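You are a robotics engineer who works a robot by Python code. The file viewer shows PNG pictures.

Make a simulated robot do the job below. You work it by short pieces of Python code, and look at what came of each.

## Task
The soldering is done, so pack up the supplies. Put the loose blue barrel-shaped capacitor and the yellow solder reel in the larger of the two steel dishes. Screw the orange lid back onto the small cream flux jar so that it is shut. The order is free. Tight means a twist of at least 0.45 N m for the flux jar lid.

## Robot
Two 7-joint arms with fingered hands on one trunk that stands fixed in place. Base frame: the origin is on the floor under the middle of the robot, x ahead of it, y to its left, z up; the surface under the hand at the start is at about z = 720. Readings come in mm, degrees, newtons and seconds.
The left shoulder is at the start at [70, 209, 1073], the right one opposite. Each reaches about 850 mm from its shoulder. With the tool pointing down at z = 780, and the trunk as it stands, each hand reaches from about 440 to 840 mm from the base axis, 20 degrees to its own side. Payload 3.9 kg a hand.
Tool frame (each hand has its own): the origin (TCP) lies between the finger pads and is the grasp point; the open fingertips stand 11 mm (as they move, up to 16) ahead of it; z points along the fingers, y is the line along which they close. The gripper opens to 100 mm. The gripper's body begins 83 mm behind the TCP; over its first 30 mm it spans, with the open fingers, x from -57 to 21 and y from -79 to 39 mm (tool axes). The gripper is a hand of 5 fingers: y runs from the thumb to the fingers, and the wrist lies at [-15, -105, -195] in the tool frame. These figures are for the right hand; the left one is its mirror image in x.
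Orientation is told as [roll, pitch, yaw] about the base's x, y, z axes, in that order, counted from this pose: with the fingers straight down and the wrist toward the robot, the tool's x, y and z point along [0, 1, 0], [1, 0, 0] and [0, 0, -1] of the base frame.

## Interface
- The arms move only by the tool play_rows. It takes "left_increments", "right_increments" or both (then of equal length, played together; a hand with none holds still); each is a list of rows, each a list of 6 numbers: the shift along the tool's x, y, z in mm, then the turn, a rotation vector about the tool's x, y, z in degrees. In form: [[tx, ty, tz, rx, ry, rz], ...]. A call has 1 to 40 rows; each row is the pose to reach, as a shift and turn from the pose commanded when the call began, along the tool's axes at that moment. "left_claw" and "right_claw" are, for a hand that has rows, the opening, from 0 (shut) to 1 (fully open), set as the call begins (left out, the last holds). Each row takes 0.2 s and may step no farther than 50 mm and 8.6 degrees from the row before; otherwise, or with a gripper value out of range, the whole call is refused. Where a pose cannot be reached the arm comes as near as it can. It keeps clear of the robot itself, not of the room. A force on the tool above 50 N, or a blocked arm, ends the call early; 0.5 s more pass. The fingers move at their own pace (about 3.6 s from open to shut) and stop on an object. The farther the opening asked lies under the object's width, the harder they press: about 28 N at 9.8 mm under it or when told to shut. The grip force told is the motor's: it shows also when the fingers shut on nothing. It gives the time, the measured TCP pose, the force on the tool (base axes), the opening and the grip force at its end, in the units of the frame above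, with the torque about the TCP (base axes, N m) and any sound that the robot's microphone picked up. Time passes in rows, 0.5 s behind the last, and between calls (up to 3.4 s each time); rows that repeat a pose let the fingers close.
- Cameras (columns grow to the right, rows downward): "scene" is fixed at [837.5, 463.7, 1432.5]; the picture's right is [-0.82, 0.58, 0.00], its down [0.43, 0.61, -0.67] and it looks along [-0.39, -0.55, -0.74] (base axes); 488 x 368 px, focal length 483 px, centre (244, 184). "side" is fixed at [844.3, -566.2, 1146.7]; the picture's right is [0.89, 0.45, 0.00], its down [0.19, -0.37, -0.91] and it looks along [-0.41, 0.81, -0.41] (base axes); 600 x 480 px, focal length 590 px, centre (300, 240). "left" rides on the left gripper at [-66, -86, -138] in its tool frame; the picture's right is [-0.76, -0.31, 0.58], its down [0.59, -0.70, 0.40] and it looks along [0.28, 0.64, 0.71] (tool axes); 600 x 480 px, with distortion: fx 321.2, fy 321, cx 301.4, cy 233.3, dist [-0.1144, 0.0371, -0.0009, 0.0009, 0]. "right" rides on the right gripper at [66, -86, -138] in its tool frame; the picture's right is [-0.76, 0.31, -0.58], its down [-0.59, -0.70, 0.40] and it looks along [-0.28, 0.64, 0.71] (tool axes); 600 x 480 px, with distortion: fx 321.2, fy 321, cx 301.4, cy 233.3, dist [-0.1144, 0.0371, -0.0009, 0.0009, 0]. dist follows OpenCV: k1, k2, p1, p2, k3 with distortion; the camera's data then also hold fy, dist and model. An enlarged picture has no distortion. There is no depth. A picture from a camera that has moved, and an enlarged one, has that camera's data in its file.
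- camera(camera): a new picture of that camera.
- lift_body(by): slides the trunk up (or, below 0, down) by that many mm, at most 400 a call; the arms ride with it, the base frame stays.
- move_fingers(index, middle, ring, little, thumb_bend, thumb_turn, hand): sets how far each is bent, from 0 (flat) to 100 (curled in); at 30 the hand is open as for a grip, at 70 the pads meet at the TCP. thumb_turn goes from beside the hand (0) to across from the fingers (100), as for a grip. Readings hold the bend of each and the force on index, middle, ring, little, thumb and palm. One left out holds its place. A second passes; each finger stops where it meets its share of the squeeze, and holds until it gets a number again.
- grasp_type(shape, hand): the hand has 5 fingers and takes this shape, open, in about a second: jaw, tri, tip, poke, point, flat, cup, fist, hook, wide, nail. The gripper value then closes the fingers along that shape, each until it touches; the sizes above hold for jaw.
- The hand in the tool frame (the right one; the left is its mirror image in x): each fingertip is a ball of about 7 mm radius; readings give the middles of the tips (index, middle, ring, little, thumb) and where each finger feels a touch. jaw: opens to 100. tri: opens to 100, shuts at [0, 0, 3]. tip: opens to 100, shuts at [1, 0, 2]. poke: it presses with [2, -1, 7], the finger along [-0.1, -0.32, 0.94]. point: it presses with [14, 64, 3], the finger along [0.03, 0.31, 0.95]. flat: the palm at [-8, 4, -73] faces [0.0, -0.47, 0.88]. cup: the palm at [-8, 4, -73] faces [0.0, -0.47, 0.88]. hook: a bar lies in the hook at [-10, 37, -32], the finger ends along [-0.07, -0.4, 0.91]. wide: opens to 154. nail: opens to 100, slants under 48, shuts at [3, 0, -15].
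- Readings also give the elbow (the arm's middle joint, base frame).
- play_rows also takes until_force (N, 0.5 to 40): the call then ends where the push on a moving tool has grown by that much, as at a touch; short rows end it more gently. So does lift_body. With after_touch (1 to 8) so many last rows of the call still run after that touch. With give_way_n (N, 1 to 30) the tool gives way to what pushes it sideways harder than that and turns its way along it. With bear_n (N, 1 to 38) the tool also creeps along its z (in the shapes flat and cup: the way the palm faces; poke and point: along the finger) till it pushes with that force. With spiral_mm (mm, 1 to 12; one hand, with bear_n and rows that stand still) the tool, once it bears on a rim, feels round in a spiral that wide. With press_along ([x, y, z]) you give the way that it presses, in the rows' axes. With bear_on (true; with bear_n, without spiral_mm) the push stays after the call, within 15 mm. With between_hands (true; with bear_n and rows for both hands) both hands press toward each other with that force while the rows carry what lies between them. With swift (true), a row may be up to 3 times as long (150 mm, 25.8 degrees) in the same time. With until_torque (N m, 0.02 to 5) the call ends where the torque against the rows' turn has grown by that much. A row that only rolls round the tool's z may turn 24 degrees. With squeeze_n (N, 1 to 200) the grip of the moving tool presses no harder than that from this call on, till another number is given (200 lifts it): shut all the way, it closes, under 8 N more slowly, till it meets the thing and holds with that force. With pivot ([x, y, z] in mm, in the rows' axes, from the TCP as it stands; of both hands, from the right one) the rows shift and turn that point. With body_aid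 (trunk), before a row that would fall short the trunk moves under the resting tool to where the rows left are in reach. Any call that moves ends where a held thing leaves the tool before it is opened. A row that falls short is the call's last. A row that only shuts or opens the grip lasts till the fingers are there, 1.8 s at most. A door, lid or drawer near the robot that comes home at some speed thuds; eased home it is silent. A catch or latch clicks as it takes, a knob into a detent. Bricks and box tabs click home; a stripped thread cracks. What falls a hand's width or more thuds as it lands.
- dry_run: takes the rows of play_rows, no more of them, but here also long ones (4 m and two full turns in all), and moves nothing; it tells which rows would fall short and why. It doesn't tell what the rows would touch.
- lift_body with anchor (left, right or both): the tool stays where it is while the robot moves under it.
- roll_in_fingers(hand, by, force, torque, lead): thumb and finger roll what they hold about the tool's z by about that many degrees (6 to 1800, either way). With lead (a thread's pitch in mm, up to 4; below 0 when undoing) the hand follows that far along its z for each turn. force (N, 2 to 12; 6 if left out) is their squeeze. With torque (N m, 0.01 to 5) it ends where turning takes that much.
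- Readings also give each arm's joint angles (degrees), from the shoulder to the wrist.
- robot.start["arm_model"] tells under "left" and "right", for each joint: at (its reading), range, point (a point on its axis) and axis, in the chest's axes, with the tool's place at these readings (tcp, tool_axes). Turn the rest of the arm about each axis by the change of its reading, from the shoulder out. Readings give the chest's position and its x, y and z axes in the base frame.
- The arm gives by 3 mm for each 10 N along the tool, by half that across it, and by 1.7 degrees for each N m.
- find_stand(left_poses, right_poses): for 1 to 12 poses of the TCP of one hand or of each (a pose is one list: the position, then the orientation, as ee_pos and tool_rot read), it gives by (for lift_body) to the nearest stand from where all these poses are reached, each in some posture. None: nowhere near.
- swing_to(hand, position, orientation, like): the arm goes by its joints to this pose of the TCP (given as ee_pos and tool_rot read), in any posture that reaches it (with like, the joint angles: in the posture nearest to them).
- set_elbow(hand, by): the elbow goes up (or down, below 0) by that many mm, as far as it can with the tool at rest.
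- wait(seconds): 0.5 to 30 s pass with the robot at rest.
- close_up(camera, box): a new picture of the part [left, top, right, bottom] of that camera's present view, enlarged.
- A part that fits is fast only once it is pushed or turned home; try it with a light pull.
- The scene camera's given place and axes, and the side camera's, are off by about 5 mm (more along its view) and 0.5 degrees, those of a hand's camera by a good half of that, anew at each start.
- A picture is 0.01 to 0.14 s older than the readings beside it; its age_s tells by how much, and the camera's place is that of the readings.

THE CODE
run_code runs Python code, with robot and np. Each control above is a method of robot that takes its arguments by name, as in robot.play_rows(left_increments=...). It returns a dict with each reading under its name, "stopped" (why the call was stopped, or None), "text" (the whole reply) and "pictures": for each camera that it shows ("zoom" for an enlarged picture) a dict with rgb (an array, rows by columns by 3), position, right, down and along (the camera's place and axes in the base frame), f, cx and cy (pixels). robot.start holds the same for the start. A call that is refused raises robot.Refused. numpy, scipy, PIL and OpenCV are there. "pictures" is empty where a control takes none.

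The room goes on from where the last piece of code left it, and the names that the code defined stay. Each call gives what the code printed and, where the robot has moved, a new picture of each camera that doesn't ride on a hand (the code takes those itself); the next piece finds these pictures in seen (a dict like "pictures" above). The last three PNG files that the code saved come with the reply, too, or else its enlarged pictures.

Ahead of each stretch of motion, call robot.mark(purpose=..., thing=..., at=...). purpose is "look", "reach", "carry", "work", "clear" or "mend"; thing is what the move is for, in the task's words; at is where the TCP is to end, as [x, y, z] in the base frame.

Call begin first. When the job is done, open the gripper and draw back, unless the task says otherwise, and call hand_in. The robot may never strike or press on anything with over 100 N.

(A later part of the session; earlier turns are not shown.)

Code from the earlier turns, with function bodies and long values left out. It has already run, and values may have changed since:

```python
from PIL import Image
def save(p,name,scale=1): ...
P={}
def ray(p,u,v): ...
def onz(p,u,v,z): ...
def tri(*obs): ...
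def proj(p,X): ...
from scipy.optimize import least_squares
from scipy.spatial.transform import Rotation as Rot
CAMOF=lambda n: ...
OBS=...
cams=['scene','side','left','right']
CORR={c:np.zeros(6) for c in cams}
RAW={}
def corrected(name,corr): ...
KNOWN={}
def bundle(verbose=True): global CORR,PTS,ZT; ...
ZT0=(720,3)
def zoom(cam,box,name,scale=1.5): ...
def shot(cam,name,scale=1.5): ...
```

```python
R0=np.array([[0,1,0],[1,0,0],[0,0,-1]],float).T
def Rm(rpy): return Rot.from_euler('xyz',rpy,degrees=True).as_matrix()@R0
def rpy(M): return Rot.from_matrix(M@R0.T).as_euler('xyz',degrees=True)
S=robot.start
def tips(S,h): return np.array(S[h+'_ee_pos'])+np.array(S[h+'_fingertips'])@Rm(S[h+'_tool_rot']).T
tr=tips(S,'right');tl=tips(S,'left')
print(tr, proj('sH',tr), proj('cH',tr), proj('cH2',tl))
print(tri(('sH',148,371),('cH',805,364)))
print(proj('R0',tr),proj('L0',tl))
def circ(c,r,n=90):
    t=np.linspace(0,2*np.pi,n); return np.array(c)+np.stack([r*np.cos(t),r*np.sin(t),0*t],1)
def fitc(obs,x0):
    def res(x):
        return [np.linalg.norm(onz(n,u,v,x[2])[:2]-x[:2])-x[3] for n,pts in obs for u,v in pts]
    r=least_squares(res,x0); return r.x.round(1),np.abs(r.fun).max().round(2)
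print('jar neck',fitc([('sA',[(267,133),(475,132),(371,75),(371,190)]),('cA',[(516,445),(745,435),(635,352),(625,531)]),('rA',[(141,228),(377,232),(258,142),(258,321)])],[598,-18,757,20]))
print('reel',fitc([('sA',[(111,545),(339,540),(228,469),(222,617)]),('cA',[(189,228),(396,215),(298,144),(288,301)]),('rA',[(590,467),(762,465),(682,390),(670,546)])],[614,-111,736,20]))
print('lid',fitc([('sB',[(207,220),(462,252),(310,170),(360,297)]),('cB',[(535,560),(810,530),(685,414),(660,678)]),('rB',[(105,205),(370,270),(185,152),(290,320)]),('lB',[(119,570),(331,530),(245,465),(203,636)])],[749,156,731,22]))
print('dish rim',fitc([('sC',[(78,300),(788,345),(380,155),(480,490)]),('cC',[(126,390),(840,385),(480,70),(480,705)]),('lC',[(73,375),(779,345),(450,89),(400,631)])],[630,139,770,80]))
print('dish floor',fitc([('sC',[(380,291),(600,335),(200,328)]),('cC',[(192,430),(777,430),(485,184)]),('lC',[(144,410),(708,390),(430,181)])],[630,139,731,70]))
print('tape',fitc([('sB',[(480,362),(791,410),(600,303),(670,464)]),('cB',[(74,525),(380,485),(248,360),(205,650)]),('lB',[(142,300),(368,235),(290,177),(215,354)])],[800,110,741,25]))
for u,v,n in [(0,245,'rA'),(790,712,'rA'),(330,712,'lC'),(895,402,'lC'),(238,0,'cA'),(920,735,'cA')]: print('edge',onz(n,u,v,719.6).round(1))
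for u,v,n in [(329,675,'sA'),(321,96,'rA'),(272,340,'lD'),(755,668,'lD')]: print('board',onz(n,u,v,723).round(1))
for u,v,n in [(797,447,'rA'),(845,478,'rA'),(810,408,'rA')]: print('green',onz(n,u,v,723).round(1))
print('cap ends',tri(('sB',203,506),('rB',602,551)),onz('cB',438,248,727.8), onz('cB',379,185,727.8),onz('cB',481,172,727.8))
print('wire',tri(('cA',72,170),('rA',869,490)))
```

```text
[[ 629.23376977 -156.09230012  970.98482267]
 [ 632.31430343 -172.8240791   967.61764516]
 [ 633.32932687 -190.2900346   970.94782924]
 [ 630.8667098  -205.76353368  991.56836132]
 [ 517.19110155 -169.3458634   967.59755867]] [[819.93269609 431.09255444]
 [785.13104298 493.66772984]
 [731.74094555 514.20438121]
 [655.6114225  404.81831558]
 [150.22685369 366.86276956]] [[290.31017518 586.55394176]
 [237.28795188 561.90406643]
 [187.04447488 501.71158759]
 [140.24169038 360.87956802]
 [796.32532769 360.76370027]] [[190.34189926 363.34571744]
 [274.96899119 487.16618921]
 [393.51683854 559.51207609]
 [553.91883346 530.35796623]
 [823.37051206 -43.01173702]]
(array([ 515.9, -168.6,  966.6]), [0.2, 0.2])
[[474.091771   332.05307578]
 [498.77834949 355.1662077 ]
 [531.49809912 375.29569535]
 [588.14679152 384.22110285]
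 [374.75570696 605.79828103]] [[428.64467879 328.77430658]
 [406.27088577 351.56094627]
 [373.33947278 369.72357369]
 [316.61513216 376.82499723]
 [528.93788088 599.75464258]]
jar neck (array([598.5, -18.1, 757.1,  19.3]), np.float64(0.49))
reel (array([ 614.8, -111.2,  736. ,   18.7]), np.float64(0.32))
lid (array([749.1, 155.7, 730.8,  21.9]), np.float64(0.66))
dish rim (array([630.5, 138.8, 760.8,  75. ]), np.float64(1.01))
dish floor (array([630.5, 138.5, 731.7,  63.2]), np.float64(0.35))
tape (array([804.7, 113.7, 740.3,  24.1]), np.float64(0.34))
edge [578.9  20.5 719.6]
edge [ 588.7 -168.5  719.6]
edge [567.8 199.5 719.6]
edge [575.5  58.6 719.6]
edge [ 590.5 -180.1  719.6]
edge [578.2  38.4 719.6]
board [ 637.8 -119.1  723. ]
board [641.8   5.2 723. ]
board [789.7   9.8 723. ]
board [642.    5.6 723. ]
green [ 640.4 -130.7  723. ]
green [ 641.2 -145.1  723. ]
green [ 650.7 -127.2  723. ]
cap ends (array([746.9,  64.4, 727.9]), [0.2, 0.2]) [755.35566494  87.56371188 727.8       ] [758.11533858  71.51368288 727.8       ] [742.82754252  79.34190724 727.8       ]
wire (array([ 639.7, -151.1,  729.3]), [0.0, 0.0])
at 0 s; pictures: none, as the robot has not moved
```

```python
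OBS['thR']=[('sH',148,371),('cH',805,364)]; KNOWN['thR']=(tr[4],1.0)
bundle()
print(proj(S['pictures']['scene'],[447.7,206.9,1167.5]))
zoom('scene',[350,0,488,140],'cCam',2)
from PIL import ImageDraw
def overlay(name,curves,out):
    im=Image.open(name+'.png').convert('RGB'); d=ImageDraw.Draw(im)
    for c in curves:
        q=proj(name,c)
        if len(q)==1: d.ellipse([q[0,0]-3,q[0,1]-3,q[0,0]+3,q[0,1]+3],outline=(255,0,0))
        else: d.line([tuple(a) for a in q],fill=(255,0,0),width=1)
    im.save(out)
J=PTS['jar'].copy()
cs=[circ([J[0],J[1],J[2]+dz],r) for dz,r in [(0,19.3),(-11.5,22),(-26,26.2),(-37.4,18)]]
overlay('sA',cs,'o1.png');overlay('cA',cs,'o2.png')
def hold_R(theta,yaw):
    t=np.radians(theta); z=np.array([np.cos(t),0,-np.sin(t)]); x=np.array([np.sin(t),0,np.cos(t)]); y=np.cross(z,x)
    return Rot.from_euler('z',yaw,degrees=True).as_matrix()@np.stack([x,y,z],1)
for th in (0,15,30,45):
    for yw in (-20,0,20,40):
        r=robot.find_stand(right_poses=[[598,-18,731]+list(rpy(hold_R(th,yw)))])
        print(th,yw,rpy(hold_R(th,yw)).round(0),r['text'][:200])
for yw in range(-180,181,30):
    r=robot.find_stand(left_poses=[[598,-18,756,0,0,yw]]); print('L',yw,r['text'][:150])
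```

```text
cost 12.758616500195874 zt 720.0020557272031
scene [-1.94 -2.22 -4.9  -0.11 -0.11 -0.01]
side [ 0.26  1.25  6.63 -0.37 -0.28  0.18]
left [-0.45 -0.83 -2.42  0.05  0.06  0.06]
right [ 0.6  -0.41  2.32  0.18  0.12 -0.05]
reel [ 615.6 -111.6  736.9] [0.1, 0.1, 0.1]
bh [ 644.7 -101.2  723.3] [0.1, 0.1, 0.1]
Tk1 [620.  -76.7 720. ] [0.2, 0.2, 0.2]
p1 [640.6  -9.4 733.3] [0.1, 0.1, 0.1, 0.1]
p2 [656.4 -38.9 733. ] [0.1, 0.0, 0.1]
jar [599.  -18.4 757.4] [0.1, 0.2, 0.2]
lid [749.8 155.6 731.1] [0.3, 0.3, 0.2, 0.5]
ld1 [740.5  53.9 728.3] [0.2, 0.3, 0.2, 0.1]
ld2 [746.1  51.8 728.3] [0.0, 0.2, 0.5, 0.3]
Tk2 [777.3  48.5 720. ] [0.1, 0.3, 0.6, 0.4]
Tsp [809.9  65.5 720. ] [0.1, 0.2, 0.2, 0.1]
dish [631.1 138.4 731.6] [0.1, 0.3, 0.2]
thR [ 516.9 -169.2  967.3] [0.1, 0.1]
[[413.11975111  40.44835901]]
0 -20 [  90.    0. -110.] by: -300.0
0 0 [ 90.   0. -90.] by: -200.0
0 20 [ 90.   0. -70.] by: -100.0
0 40 [ 90.   0. -50.] by: 0.0
15 -20 [  75.    0. -110.] by: -300.0
15 0 [ 75.   0. -90.] by: -100.0
15 20 [ 75.   0. -70.] by: 0.0
15 40 [ 75.   0. -50.] by: 0.0
30 -20 [  60.    0. -110.] by: -200.0
30 0 [ 60.   0. -90.] by: -100.0
30 20 [ 60.   0. -70.] by: 0.0
30 40 [ 60.   0. -50.] by: 0.0
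45 -20 [  45.    0. -110.] by: -200.0
45 0 [ 45.   0. -90.] by: -100.0
45 20 [ 45.   0. -70.] by: 0.0
45 40 [ 45.   0. -50.] by: 0.0
L -180 by: None
L -150 by: None
L -120 by: None
L -90 by: -100.0
L -60 by: -100.0
L -30 by: 0.0
L 0 by: 0.0
L 30 by: -100.0
L 60 by: 0.0
L 90 by: None
L 120 by: None
L 150 by: None
L 180 by: None
at 0 s; pictures: scene, side, cCam.png, o1.png, o2.png
```

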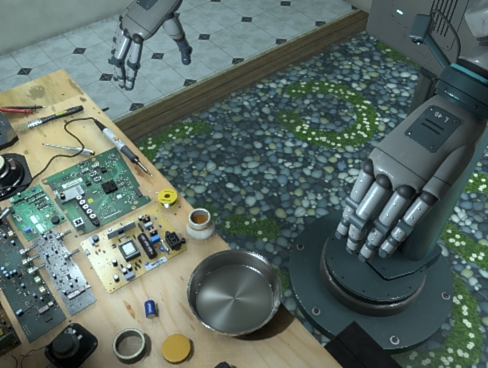

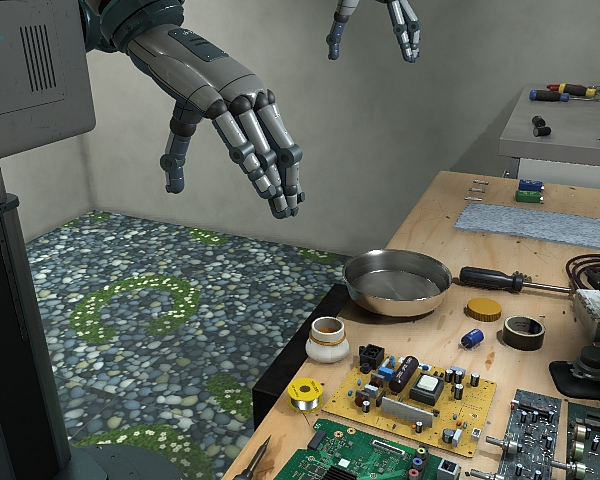

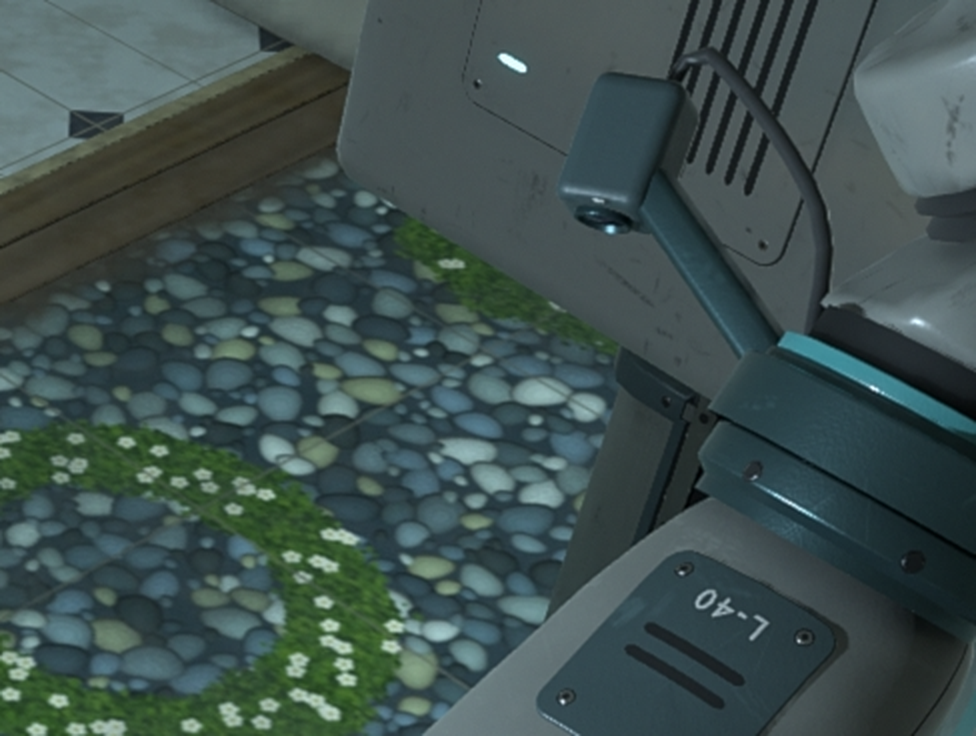

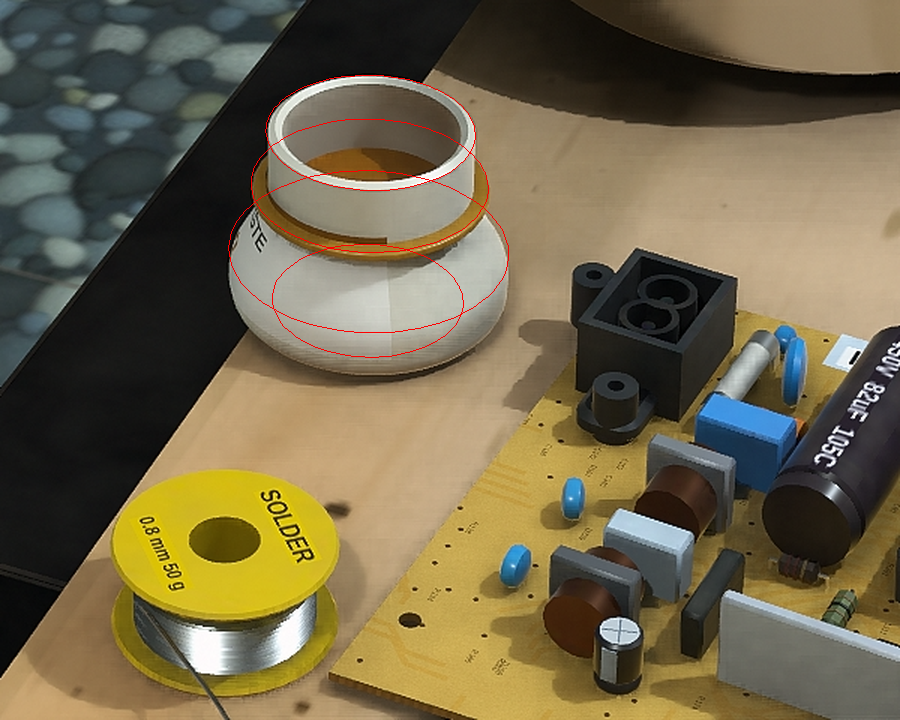

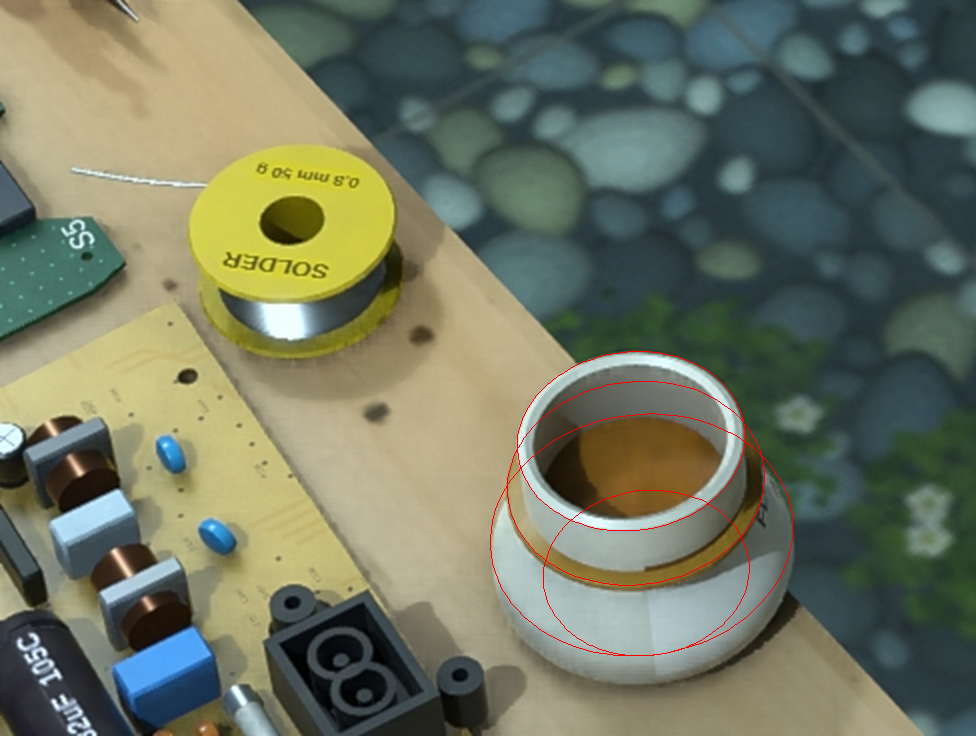

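```python
AM=S['arm_model']
def fk(h,q,chest=(-0.3,-1.4,1074.1)):
    m=AM[h]; Rr=np.eye(3); t=np.zeros(3); pts=[]
    for i in range(7):
        p=np.array(m['point'][i]); a=np.array(m['axis'][i]); a=a/np.linalg.norm(a)
        pts.append(Rr@p+t)
        Ri=Rot.from_rotvec(a*np.radians(q[i]-m['at'][i])).as_matrix()
        t=t+Rr@(p-Ri@p); Rr=Rr@Ri
    c=np.array(chest)
    return Rr@np.array(m['tcp'])+t+c, Rr@np.array(m['tool_axes']).T, np.array(pts)+c
def ik(h,pos,M,q0,cz=1074.1,w=0.003):
    rg=np.array(AM[h]['range']); q0=np.clip(q0,rg[:,0]+1.01,rg[:,1]-1.01)
    def res(q):
        p,Rr,_=fk(h,q,(-0.3,-1.4,cz))
        return np.r_[p-pos,np.degrees(Rot.from_matrix(Rr@M.T).as_rotvec())*3,(q-q0)*w]
    r=least_squares(res,q0,bounds=(rg[:,0]+1,rg[:,1]-1),max_nfev=60)
    return r.x,np.linalg.norm(r.fun[:6])
from scipy.spatial.transform import Slerp
def track(h,q,poses,cz,n=6):
    p0,M0,_=fk(h,q,(-0.3,-1.4,cz)); out=[]
    for p1,M1 in poses:
        sl=Slerp([0,1],Rot.from_matrix([M0,M1])); worst=0
        for s in np.linspace(0,1,n+1)[1:]:
            q,e=ik(h,p0+(np.array(p1)-p0)*s,sl(s).as_matrix(),q,cz); worst=max(worst,e)
        out.append((q,worst,fk(h,q,(-0.3,-1.4,cz))[2])); p0,M0=np.array(p1,float),M1
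    return out
for cz in (1074,974,874,774):
    print('cz',cz)
    o=track('left',np.array(AM['left']['at']),[([751,76,729],Rm([0,0,-20])),([750,156,730],Rm([0,0,-60]))]+[([599,-18,756],Rm([0,0,y])) for y in (0,45,60,0,-60,-90,-105)],cz,4)
    for q,e,pts in o: print(' L',q.round(0),round(e,1),pts[3].round(0),pts[5].round(0))
    o=track('right',np.array(AM['right']['at']),[([615,-111,732],Rm([0,0,10])),([630,120,745],Rm([0,0,30])),([599,-18,729],hold_R(20,20)),([599,-18,729],hold_R(20,0))],cz,5)
    for q,e,pts in o: print(' R',q.round(0),round(e,1),pts[3].round(0),pts[5].round(0))
```

```text
cz 1074
 L [ 94. -15. -20.  37.  59. -31. -31.] 0.0 [ 352.  142. 1068.] [657. 126. 924.]
 L [ 82.   3. -11.  11.  69. -65. -65.] 20.4 [ 350.  226. 1006.] [678. 249. 926.]
 L [127. -22.  15.  89.  89.  18. -77.] 0.0 [ 299.   93. 1210.] [494.  -3. 951.]
 L [116. -22.  24.  71.  97.  64. -78.] 0.0 [ 317.   88. 1167.] [514. -82. 951.]
 L [110. -22.  27.  60.  95.  80. -78.] 0.0 [ 325.   87. 1139.] [ 533. -102.  951.]
 L [121.  -7.  28.  89.  71.  34. -83.] 0.0 [ 328.  159. 1197.] [494.  -3. 951.]
 L [119.  -7.  13.  79.  60. -27. -89.] 0.0 [ 333.  167. 1187.] [559.  81. 951.]
 L [110.  -6.  12.  60.  52. -57. -89.] 0.0 [ 348.  168. 1143.] [614.  87. 951.]
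 L [103.  -7.  13.  46.  50. -74. -89.] 0.0 [ 354.  164. 1109.] [641.  80. 951.]
 R [123. -10.   3.  94. -22.   9.  19.] 0.0 [ 323. -161. 1205.] [ 514. -144.  927.]
 R [112. -22.  18.  64. -25. -12.  23.] 0.0 [ 324.  -94. 1148.] [546.  54. 940.]
 R [100. -20.  20.  90.  17.  93.  30.] 0.0 [ 338. -103. 1094.] [386.  16. 782.]
 R [ 92. -22.  26.  73.  28. 106.  15.] 0.0 [ 333.  -90. 1059.] [411.  87. 782.]
cz 974
 L [110. -17. -18.  48.  60. -38. -29.] 0.0 [ 341.  130. 1042.] [657. 126. 924.]
 L [ 91.   3.  -7.  11.  65. -76. -54.] 10.3 [358. 228. 951.] [694. 252. 924.]
 L [143. -22.  17.  93. -37. -18.  71.] 0.0 [ 252.   91. 1167.] [494.  -3. 951.]
 L [132. -22.  26.  76. -34. -67. 127.] 0.0 [ 282.   88. 1130.] [514. -82. 951.]
 L [125. -22.  28.  66. -27. -84. 142.] 0.0 [ 298.   87. 1105.] [ 533. -102.  951.]
 L [133.  -2.  33.  93. -74. -39.  98.] 0.0 [ 296.  183. 1153.] [494.  -3. 951.]
 L [109.  26.  60.  84. -49. -41.  -6.] 0.0 [ 330.  310. 1047.] [559.  81. 951.]
 L [ 96.  22.  76.  66. -30. -69. -40.] 0.0 [347. 289. 995.] [614.  87. 951.]
 L [ 92.  16.  80.  53. -22. -86. -51.] 0.0 [355. 258. 981.] [641.  80. 951.]
 R [138.  -4.   8.  99. -22.  -3.  20.] 0.0 [ 282. -188. 1169.] [ 514. -144.  927.]
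 R [126. -18.  25.  70. -19. -21.  21.] 0.0 [ 306. -111. 1110.] [546.  54. 940.]
 R [122. -22.  24. 104.  30.  85.  34.] 0.0 [ 306.  -91. 1092.] [386.  16. 782.]
 R [114. -22.  31.  88.  40. 103.  15.] 0.0 [ 319.  -88. 1056.] [411.  87. 782.]
cz 874
 L [120. -18. -19.  48.  58. -48. -20.] 0.0 [325. 129. 986.] [657. 126. 924.]
 L [100.   3.  -7.  11.  66. -85. -45.] 10.3 [358. 228. 896.] [694. 253. 923.]
 L [155. -22.  16.  92.  -3. -29.  43.] 0.0 [ 206.   92. 1102.] [494.  -3. 951.]
 L [144. -22.  25.  74. -20. -73. 117.] 0.0 [ 247.   88. 1070.] [514. -82. 951.]
 L [137. -22.  27.  64. -15. -91. 135.] 0.0 [ 269.   87. 1046.] [ 533. -102.  951.]
 L [143.   2.  37.  92. -54. -46.  82.] 0.0 [ 261.  197. 1092.] [494.  -3. 951.]
 L [117.  27.  65.  82. -41. -54.  -2.] 0.0 [316. 313. 984.] [559.  81. 951.]
 L [105.  22.  78.  64. -23. -80. -32.] 0.0 [341. 286. 939.] [614.  87. 951.]
 L [101.  15.  82.  51. -14. -96. -42.] 0.0 [351. 252. 926.] [641.  80. 951.]
 R [150.   2.  12.  99. -19. -18.  22.] 0.0 [ 239. -216. 1109.] [ 514. -144.  927.]
 R [135. -13.  31.  69. -13. -34.  21.] 0.0 [ 285. -130. 1050.] [546.  54. 940.]
 R [144. -22.  28. 112.  44.  72.  33.] 0.0 [ 245.  -89. 1070.] [386.  16. 782.]
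 R [134. -22.  34.  97.  54.  95.  12.] 0.0 [ 274.  -87. 1038.] [411.  87. 782.]
cz 774
 L [123. -15. -21.  37.  57. -64.  -7.] 0.0 [320. 141. 904.] [657. 126. 924.]
 L [109.   3. -12.  11.  72. -92. -38.] 19.7 [351. 228. 840.] [679. 252. 918.]
 L [159. -11.  24.  84. -11. -47.  52.] 66.1 [ 198.  142. 1026.] [494.  -3. 951.]
 L [150. -22.  23.  65.  -7. -85. 110.] 0.0 [224.  89. 988.] [514. -82. 951.]
 L [ 142.  -22.   26.   54.   -5. -105.  131.] 0.0 [253.  87. 963.] [ 533. -102.  951.]
 L [150.   3.  39.  84. -37. -58.  71.] 0.0 [ 233.  204. 1013.] [494.  -3. 951.]
 L [125.  24.  67.  74. -28. -67.  -1.] 0.0 [302. 297. 922.] [559.  81. 951.]
 L [114.  17.  79.  54. -12. -93. -26.] 0.0 [333. 262. 883.] [614.  87. 951.]
 L [ 110.    8.   83.   37.   -2. -112.  -34.] 0.0 [343. 218. 868.] [641.  80. 951.]
 R [158.   6.  16.  93. -12. -36.  23.] 0.0 [ 205. -235. 1029.] [ 514. -144.  927.]
 R [140. -12.  34.  61.  -5. -50.  21.] 0.0 [ 269. -136.  971.] [546.  54. 940.]
 R [164. -22.  30. 115.  61.  56.  26.] 0.0 [ 168.  -88. 1018.] [386.  16. 782.]
 R [152. -22.  36.  99.  70.  85.   5.] 0.0 [212. -86. 994.] [411.  87. 782.]
at 0 s; pictures: none, as the robot has not moved
```

```python
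robot.mark(purpose='reach',thing='yellow solder reel',at=[615.6,-111.6,732])
S=robot.lift_body(by=-100)
S=robot.grasp_type(shape='tip',hand='right')
print(S['text'])
def zoomat(cam,X,half,name,scale=None):
    base={'scene':(488,368),'side':(600,480),'left':(600,480),'right':(600,480)}[cam]
    if scale is None: scale=2 if cam=='scene' else 1.5
    p=robot.camera(camera=cam)['pictures'][cam]
    u,v=proj(p,X)[0]; d=(np.array(X)-p['position'])@p['along']; w=half*p['f']/d; hh=w*base[1]/base[0]
    w=min(w,base[0]/2);hh=min(hh,base[1]/2)
    u=np.clip(u,w,base[0]-w); v=np.clip(v,hh,base[1]-hh)
    return zoom(cam,[u-w,v-hh,u+w,v+hh],name,scale)
X=np.array(S['right_ee_pos'])+[-10,0,45]
zoomat('side',X,110,'sH1');zoomat('scene',X,110,'cH1');shot('right','R1')
```

```text
time_s: 2.7
left_ee_pos: [529.3, 279.0, 930.6]
left_tool_rot: [-0.1, 0.0, 4.0]
left_wrist_force: [0.6, 0.0, 0.5]
left_wrist_torque: [0.01, 0.06, 0.0]
left_finger_gap: 100.0
left_grip_force: 0.0
left_shape: jaw
left_bend: [30.0, 30.0, 30.0, 30.0, 30.0, 98.0]
left_finger forces: [0.0, 0.1, 0.0, 0.0, 0.0, 0.1]
left_fingertips: [[-5.4, 54.9, -0.6], [11.1, 57.3, 4.0], [27.9, 57.1, -0.4], [43.2, 54.4, -21.2], [-0.3, -58.0, 3.4]]
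left_joint angles: [169.6, -17.8, -23.5, 113.9, 61.9, -40.4, -36.3]
left_elbow: [147.6, 129.9, 1239.6]
right_ee_pos: [575.9, -164.8, 871.5]
right_tool_rot: [-0.1, -0.1, 4.0]
right_wrist_force: [0.1, 0.3, 0.3]
right_wrist_torque: [0.04, 0.0, -0.01]
right_finger_gap: 99.6
right_grip_force: 0.2
right_shape: tip
right_bend: [30.0, 87.0, 90.0, 90.0, 29.0, 98.0]
right_finger forces: [0.0, 0.1, 0.0, 0.0, 0.0, 0.0]
right_fingertips: [[-0.3, 55.2, -0.8], [-9.1, -9.3, -26.0], [-24.8, -15.3, -34.9], [-35.9, -12.7, -40.1], [0.8, -57.9, 3.1]]
right_joint angles: [162.5, 6.4, 7.0, 109.1, -18.0, -21.0, 23.2]
right_elbow: [183.1, -236.1, 1239.7]
trunk travel left (down, up): [-615.0, 225.0]
chest position: [-0.1, 1.2, 974.0]
chest axes: [[1.0, 0.0, 0.0001], [0.0, 1.0, 0.0], [-0.0001, 0.0, 1.0]]
at 3 s; pictures: scene, side, sH1.png, cH1.png, R1.png
```

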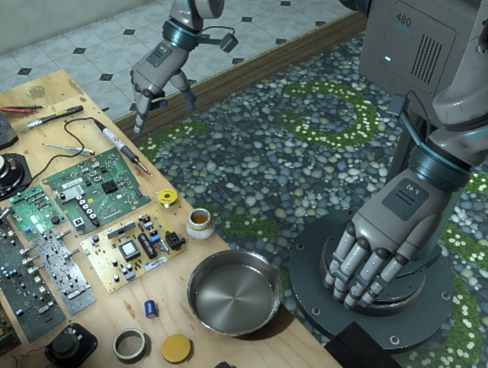

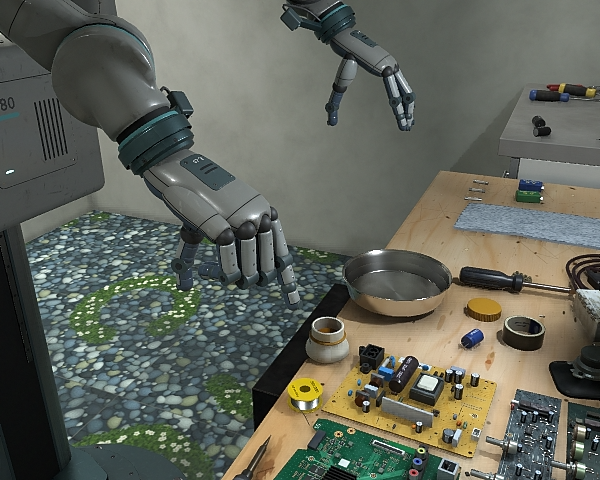

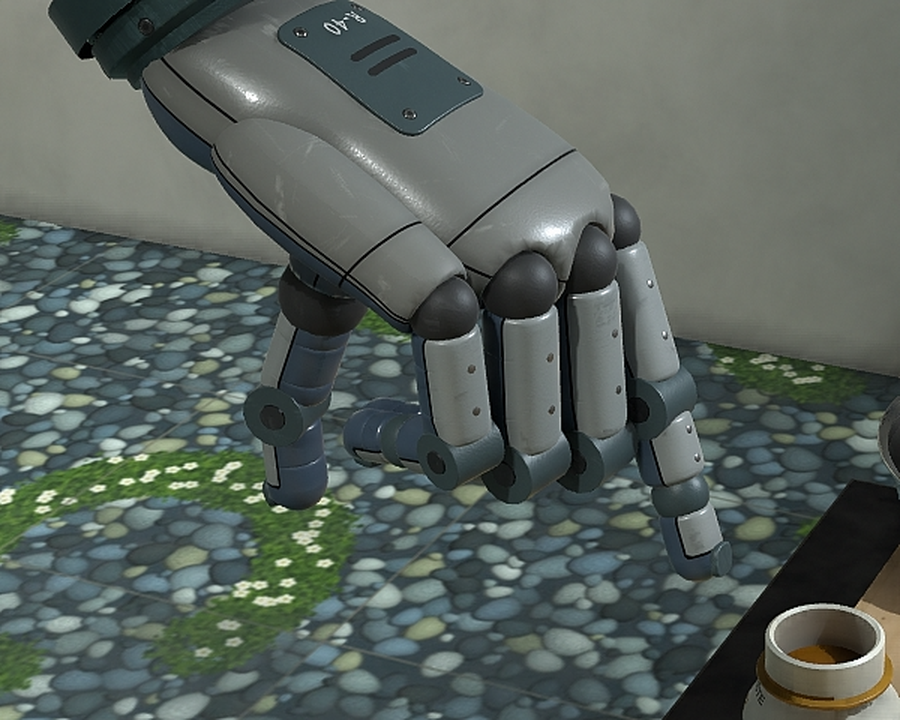

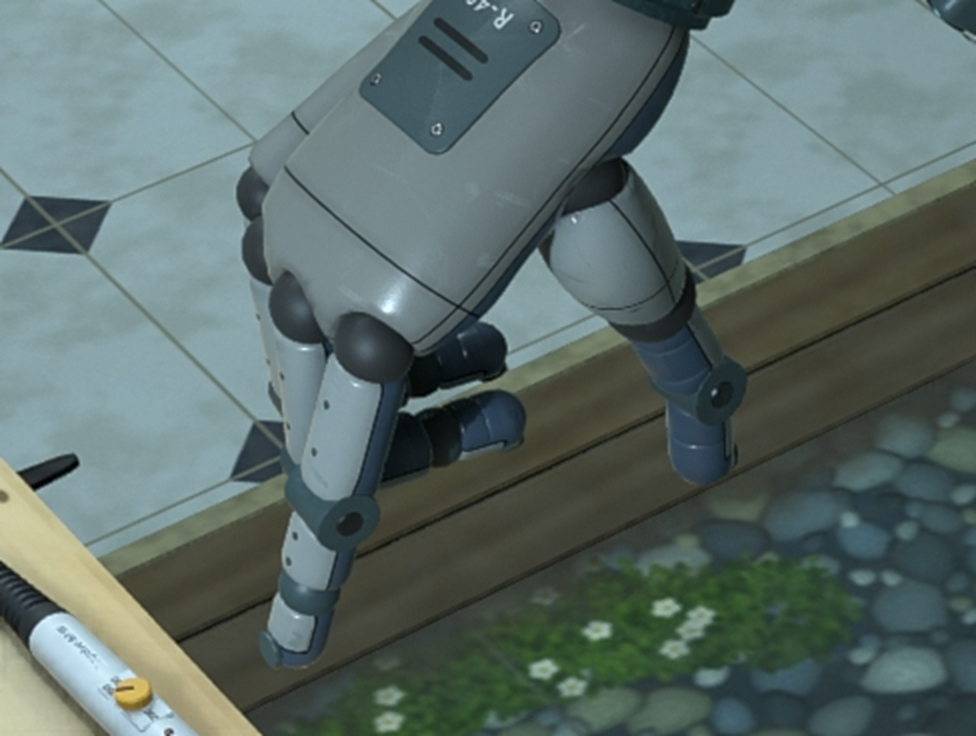

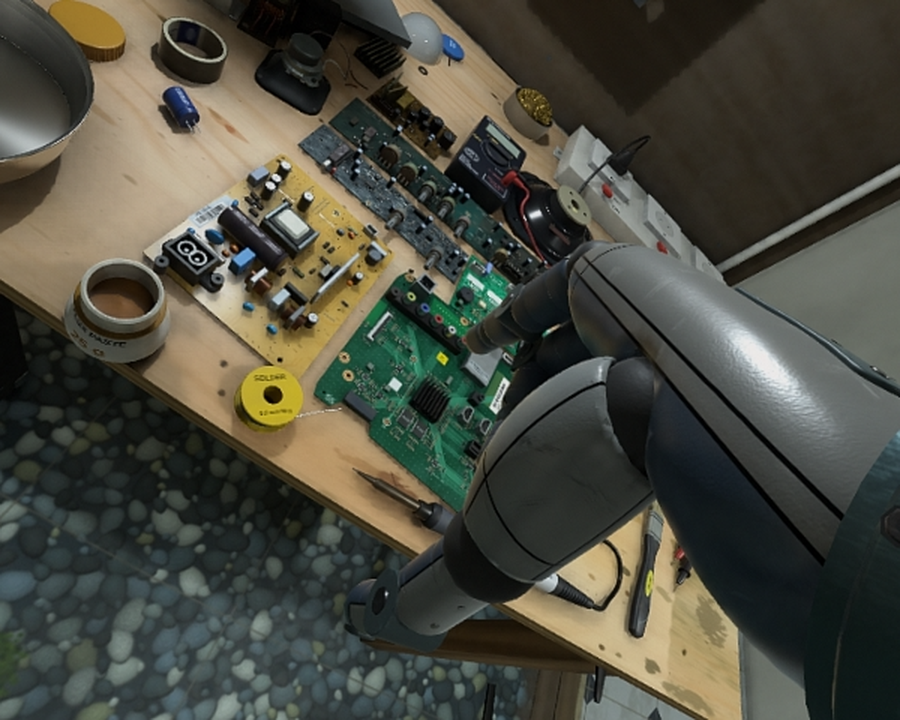

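```python
from scipy.ndimage import gaussian_filter1d
S1=S
def cur(h): return np.array(S[h+'_ee_pos'],float),Rm(S[h+'_tool_rot'])
def plan(h,wps,n=None,vmax=38,wmax=7.0,blend=25,start=None):
    p0,M0=start if start is not None else cur(h)
    ps=[p0]+[np.array(w[0],float) for w in wps]; Ms=[M0]+[w[1] for w in wps]
    seg=[max(np.linalg.norm(ps[i+1]-ps[i]),np.degrees(Rot.from_matrix(Ms[i].T@Ms[i+1]).magnitude())*vmax/wmax,1e-3) for i in range(len(wps))]
    s=np.r_[0,np.cumsum(seg)]; Lt=s[-1]; N=600; g=np.linspace(0,Lt,N)
    pos=np.stack([np.interp(g,s,[p[k] for p in ps]) for k in range(3)],1)
    rv=(Rot.from_matrix(M0).inv()*Slerp(s,Rot.from_matrix(Ms))(np.clip(g,0,Lt))).as_rotvec(degrees=True)
    D=np.c_[(pos-p0)@M0,rv]
    if len(wps)>1 and blend>0:
        E=np.r_[2*D[0]-D[:0:-1],D,2*D[-1]-D[-2::-1]]
        D=gaussian_filter1d(E,blend/2/(Lt/N),axis=0)[N-1:2*N-1]
    if n is None: n=max(3,int(np.ceil(Lt/vmax*1.5)))
    t=np.arange(1,n+1)/n; u=(3*t**2-2*t**3)*Lt
    return np.stack([np.interp(u,g,D[:,k]) for k in range(6)],1).round(3).tolist()
def brief(h):
    print(h,'t',S['time_s'],'stopped',S['stopped'],S[h+'_ee_pos'],S[h+'_tool_rot'],'F',S[h+'_wrist_force'],'T',S[h+'_wrist_torque'],'gap',S[h+'_finger_gap'],'grip',S[h+'_grip_force'],S[h+'_finger forces'],'\n  tips',S[h+'_fingertips'],'q',S[h+'_joint angles'],'elbow',S[h+'_elbow'],'chest',S['chest position'])
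    for l in S['text'].split('\n'):
        if not l.startswith(('left_','right_','time_s','trunk','chest')) or 'touch' in l: print('  >',l)
def play(h,rows,claw=None,**kw):
    global S
    a={h+'_increments':rows}
    if claw is not None: a[h+'_claw']=claw
    S=robot.play_rows(**a,**kw); brief(h); return S
def dry(h,rows):
    r=robot.dry_run(**{h+'_increments':rows}); print('dry',len(rows),r['text']); return r
REEL=PTS['reel'].copy()
Mr=Rm([0,0,35]); g=np.array([REEL[0],REEL[1],733.0])+Mr@[-0.3,0.8,0]
rows=plan('right',[(g+[0,0,50],Mr),(g,Mr)],n=12)
dry('right',rows)
robot.mark(purpose='reach',thing='yellow solder reel',at=list(g))
play('right',rows,claw=0.52)
zoomat('side',g+[0,0,20],70,'s2');zoomat('scene',g+[0,0,20],70,'c2');zoomat('right',g,55,'r2');
```

```text
dry 12 every row is in reach
right fingertips at the last pose, as now bent (base frame): [[661.0, -81.0, 734.0], [614.0, -125.0, 759.0], [617.0, -141.0, 768.0], [625.0, -149.0, 773.0], [568.0, -146.0, 730.0]]
right t 5.5 stopped None [616.4, -113.8, 733.8] [-0.2, 0.0, 34.9] F [0.8, 0.4, -0.3] T [-0.01, 0.02, 0.02] gap 53.8 grip 0.1 [0.3, 0.1, 0.0, 0.1, 0.0, 0.0] 
  tips [[0.3, 33.4, 4.8], [-9.2, -11.4, -33.1], [-23.7, -15.3, -40.6], [-32.8, -14.9, -48.3], [-0.3, -33.6, 2.7]] q [130.3, 22.8, 23.8, 94.1, -31.5, -15.6, -7.7] elbow [293.4, -310.7, 1127.7] chest [0.0, 1.2, 974.0]
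  > right joints allow a turn about the tool's z of: [30.0, -90.0]
at 5 s; pictures: scene, side, s2.png, c2.png, r2.png
```

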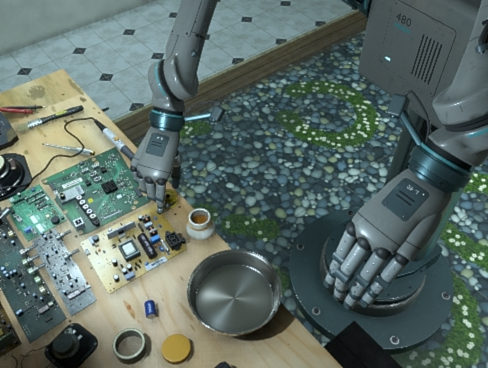

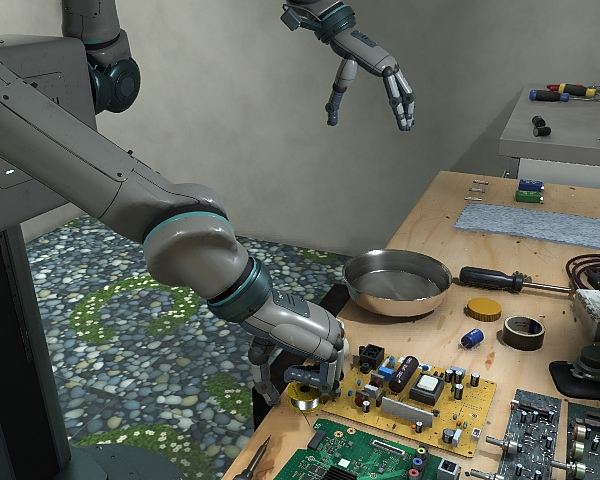

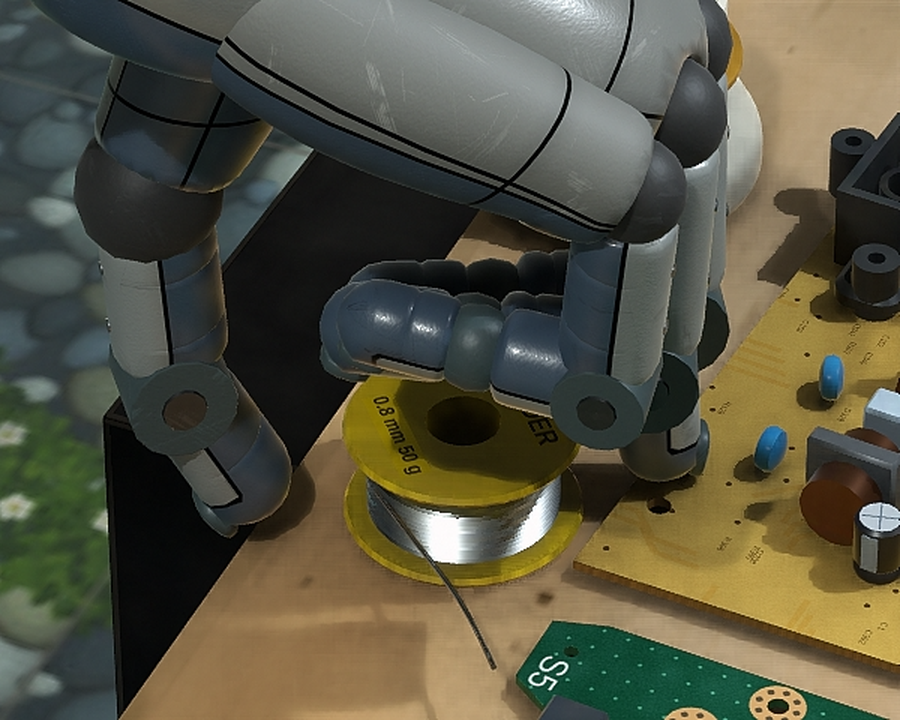

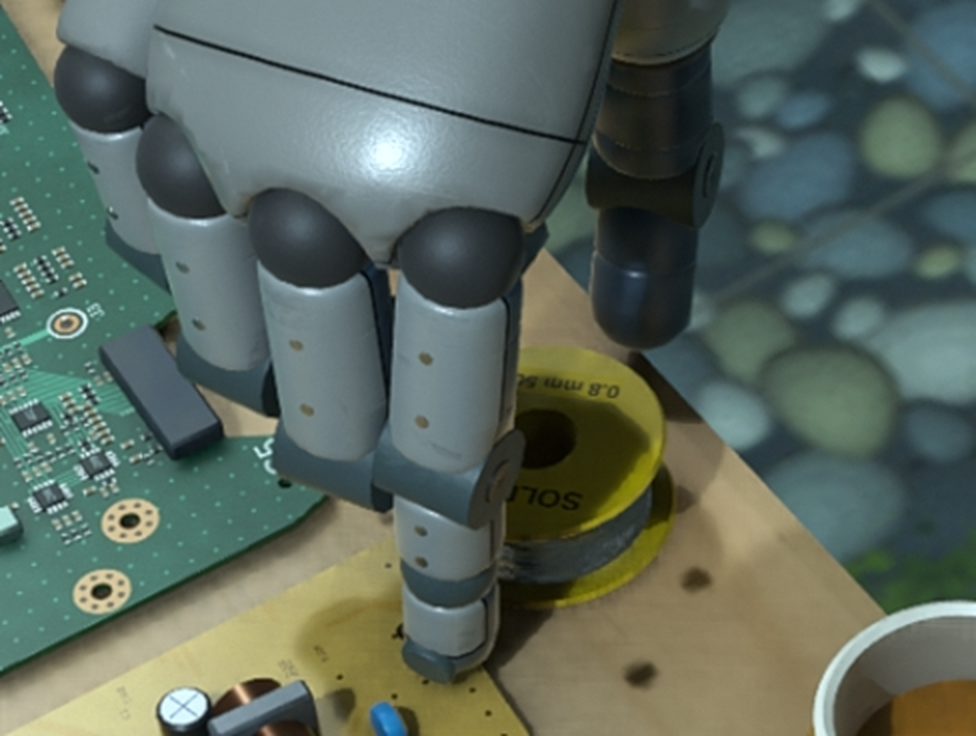

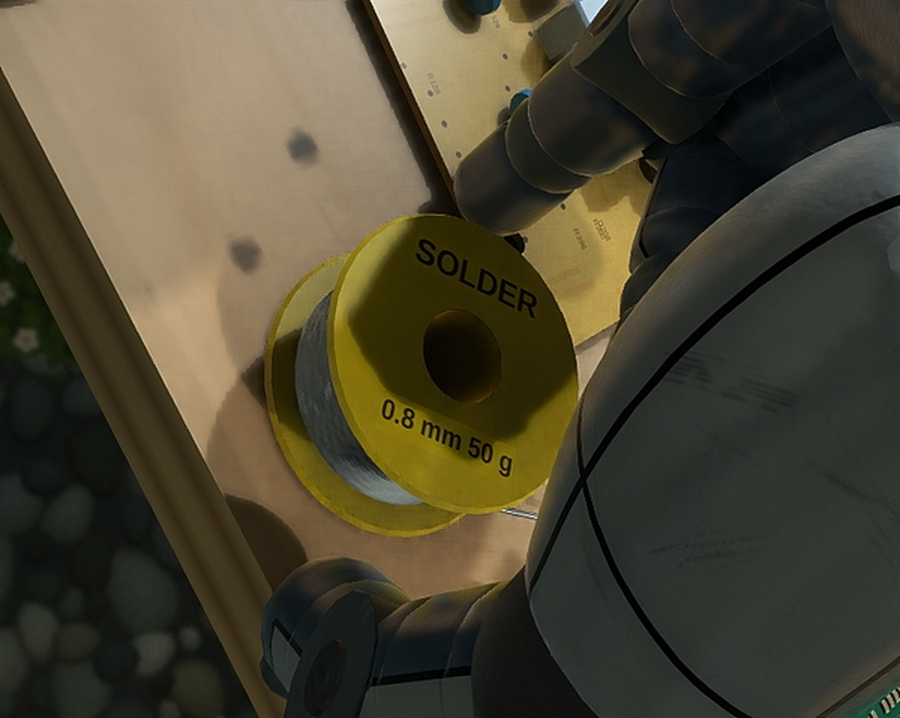

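```python
S2=S
print(S['right_bend'],onz('r2',462,356,736.9),onz('r2',302,147,720))
p,M=cur('right')
c=(onz('r2',462,356,736.9)+REEL)/2
d=(c-p)@M; print(d)
rows=[[d[0]*f,d[1]*f,0,0,0,0] for f in (0.7,1,1,1)]
robot.mark(purpose='reach',thing='yellow solder reel',at=[c[0],c[1],733.8])
play('right',rows,claw=0.25,squeeze_n=12)
zoomat('right',g,55,'r3');
```

```text
[48.0, 91.0, 93.0, 96.0, 49.0, 100.0] [ 616.42670642 -111.62029293  736.9       ] [620.89047505 -76.99025599 720.        ]
[ 2.00986854  0.94376921 -3.10798318]
right t 6.7 stopped None [615.6, -111.5, 732.7] [-0.2, 0.0, 34.9] F [-0.6, -0.3, 0.6] T [0.0, -0.01, 0.01] gap 32.1 grip 12.0 [10.3, 0.1, 0.0, 0.0, 10.2, 0.0] 
  tips [[0.6, 19.3, 3.9], [-8.9, -13.4, -37.7], [-23.7, -17.9, -46.0], [-31.4, -17.2, -54.2], [-0.4, -27.4, 2.5]] q [130.2, 22.4, 23.8, 94.1, -31.4, -15.4, -7.5] elbow [295.1, -303.8, 1128.5] chest [-0.2, 1.2, 974.0]
  > right_touch: [[-0.1, 14.1, 4.8], -, -, -, [1.2, -21.0, 2.6]]
  > right joints allow a turn about the tool's z of: [30.0, -90.0]
at 7 s; pictures: scene, side, r3.png
```

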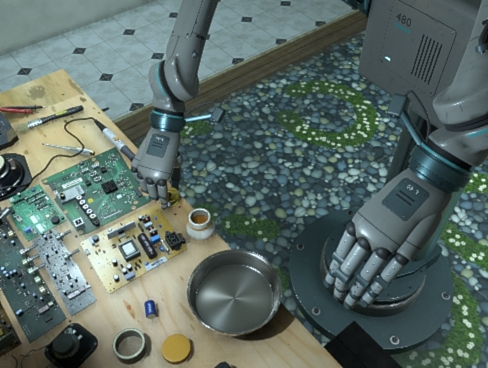

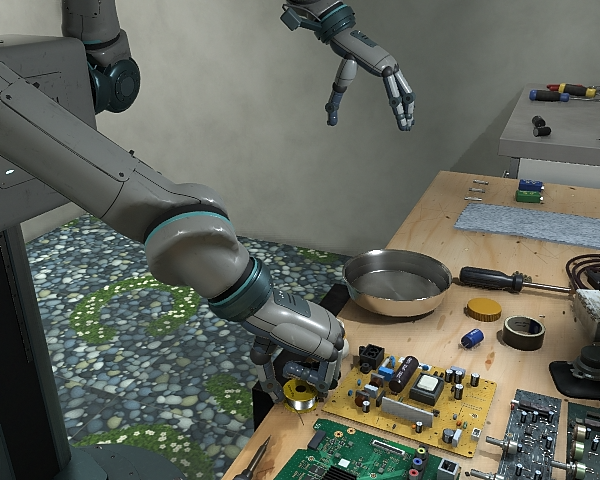

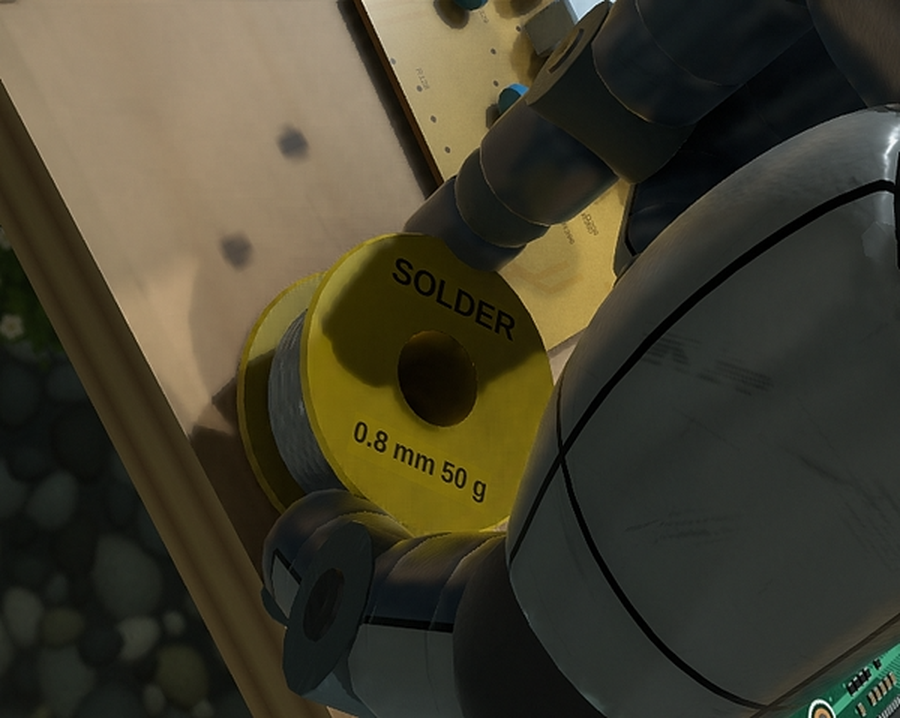

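```python
p,M=cur('right'); Md=Rm([0,0,40])
t=np.array([632,121,751.0])+Md@[0,4,0]
rows=plan('right',[(p+[0,5,68],M),(t+[0,-5,52],Md),(t,Md)],n=16,blend=35)
dry('right',rows)
robot.mark(purpose='carry',thing='yellow solder reel',at=[t[0],t[1],744.5])
play('right',rows)
if S['stopped'] is None:
    play('right',[[0,0,z,0,0,0] for z in (3,5,6.5,8,9.5)],until_force=2.5)
zoomat('scene',t,100,'c4');zoomat('right',t,90,'r4');
```

```text
dry 16 every row is in reach
right fingertips at the last pose, as now bent (base frame): [[648.0, 138.0, 748.0], [630.0, 109.0, 790.0], [636.0, 95.0, 798.0], [642.0, 89.0, 806.0], [614.0, 107.0, 750.0]]
right t 10.3 stopped None [636.2, 125.0, 751.4] [0.3, 0.1, 40.3] F [-0.2, 0.7, -0.6] T [0.02, 0.0, -0.02] gap 31.2 grip 12.0 [10.2, 0.0, 0.0, 0.1, 10.2, 0.1] 
  tips [[0.6, 19.3, 3.9], [-8.5, -16.4, -48.2], [-22.5, -19.9, -54.5], [-32.0, -16.9, -63.0], [-0.4, -27.4, 2.5]] q [119.8, -9.7, 33.7, 65.7, -21.9, -26.9, 7.9] elbow [325.8, -144.1, 1094.9] chest [0.2, 1.2, 973.7]
  > right_touch: [[-0.1, 15.0, 3.7], -, -, -, [0.9, -22.1, 1.8]]
  > right joints allow a turn about the tool's z of: [10.0, -50.0]
right t 11.6 stopped stopped in row 4 (right hand): the force on the tool changed by as much as was asked; the commanded pose now lies on the row's line, as far along as the tool got [635.2, 124.7, 747.2] [0.2, 0.1, 40.2] F [-0.9, -0.6, 0.3] T [0.03, -0.01, -0.01] gap 31.2 grip 12.1 [10.3, 0.0, 0.0, 0.1, 10.4, 0.1] 
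  tips [[0.6, 19.3, 3.9], [-8.5, -16.4, -48.2], [-22.5, -19.9, -54.5], [-32.0, -16.9, -63.0], [-0.4, -27.4, 2.5]] q [119.7, -9.9, 33.3, 66.0, -22.1, -26.1, 7.8] elbow [327.2, -142.2, 1088.9] chest [-0.1, 1.1, 973.7]
  > right_touch: [[0.1, 15.0, 4.1], -, -, -, [1.0, -21.6, 1.6]]
  > right joints allow a turn about the tool's z of: [10.0, -50.0]
  > stopped in row 4 (right hand): the force on the tool changed by as much as was asked; the commanded pose now lies on the row's line, as far along as the tool got
at 12 s; pictures: scene, side, c4.png, r4.png
```

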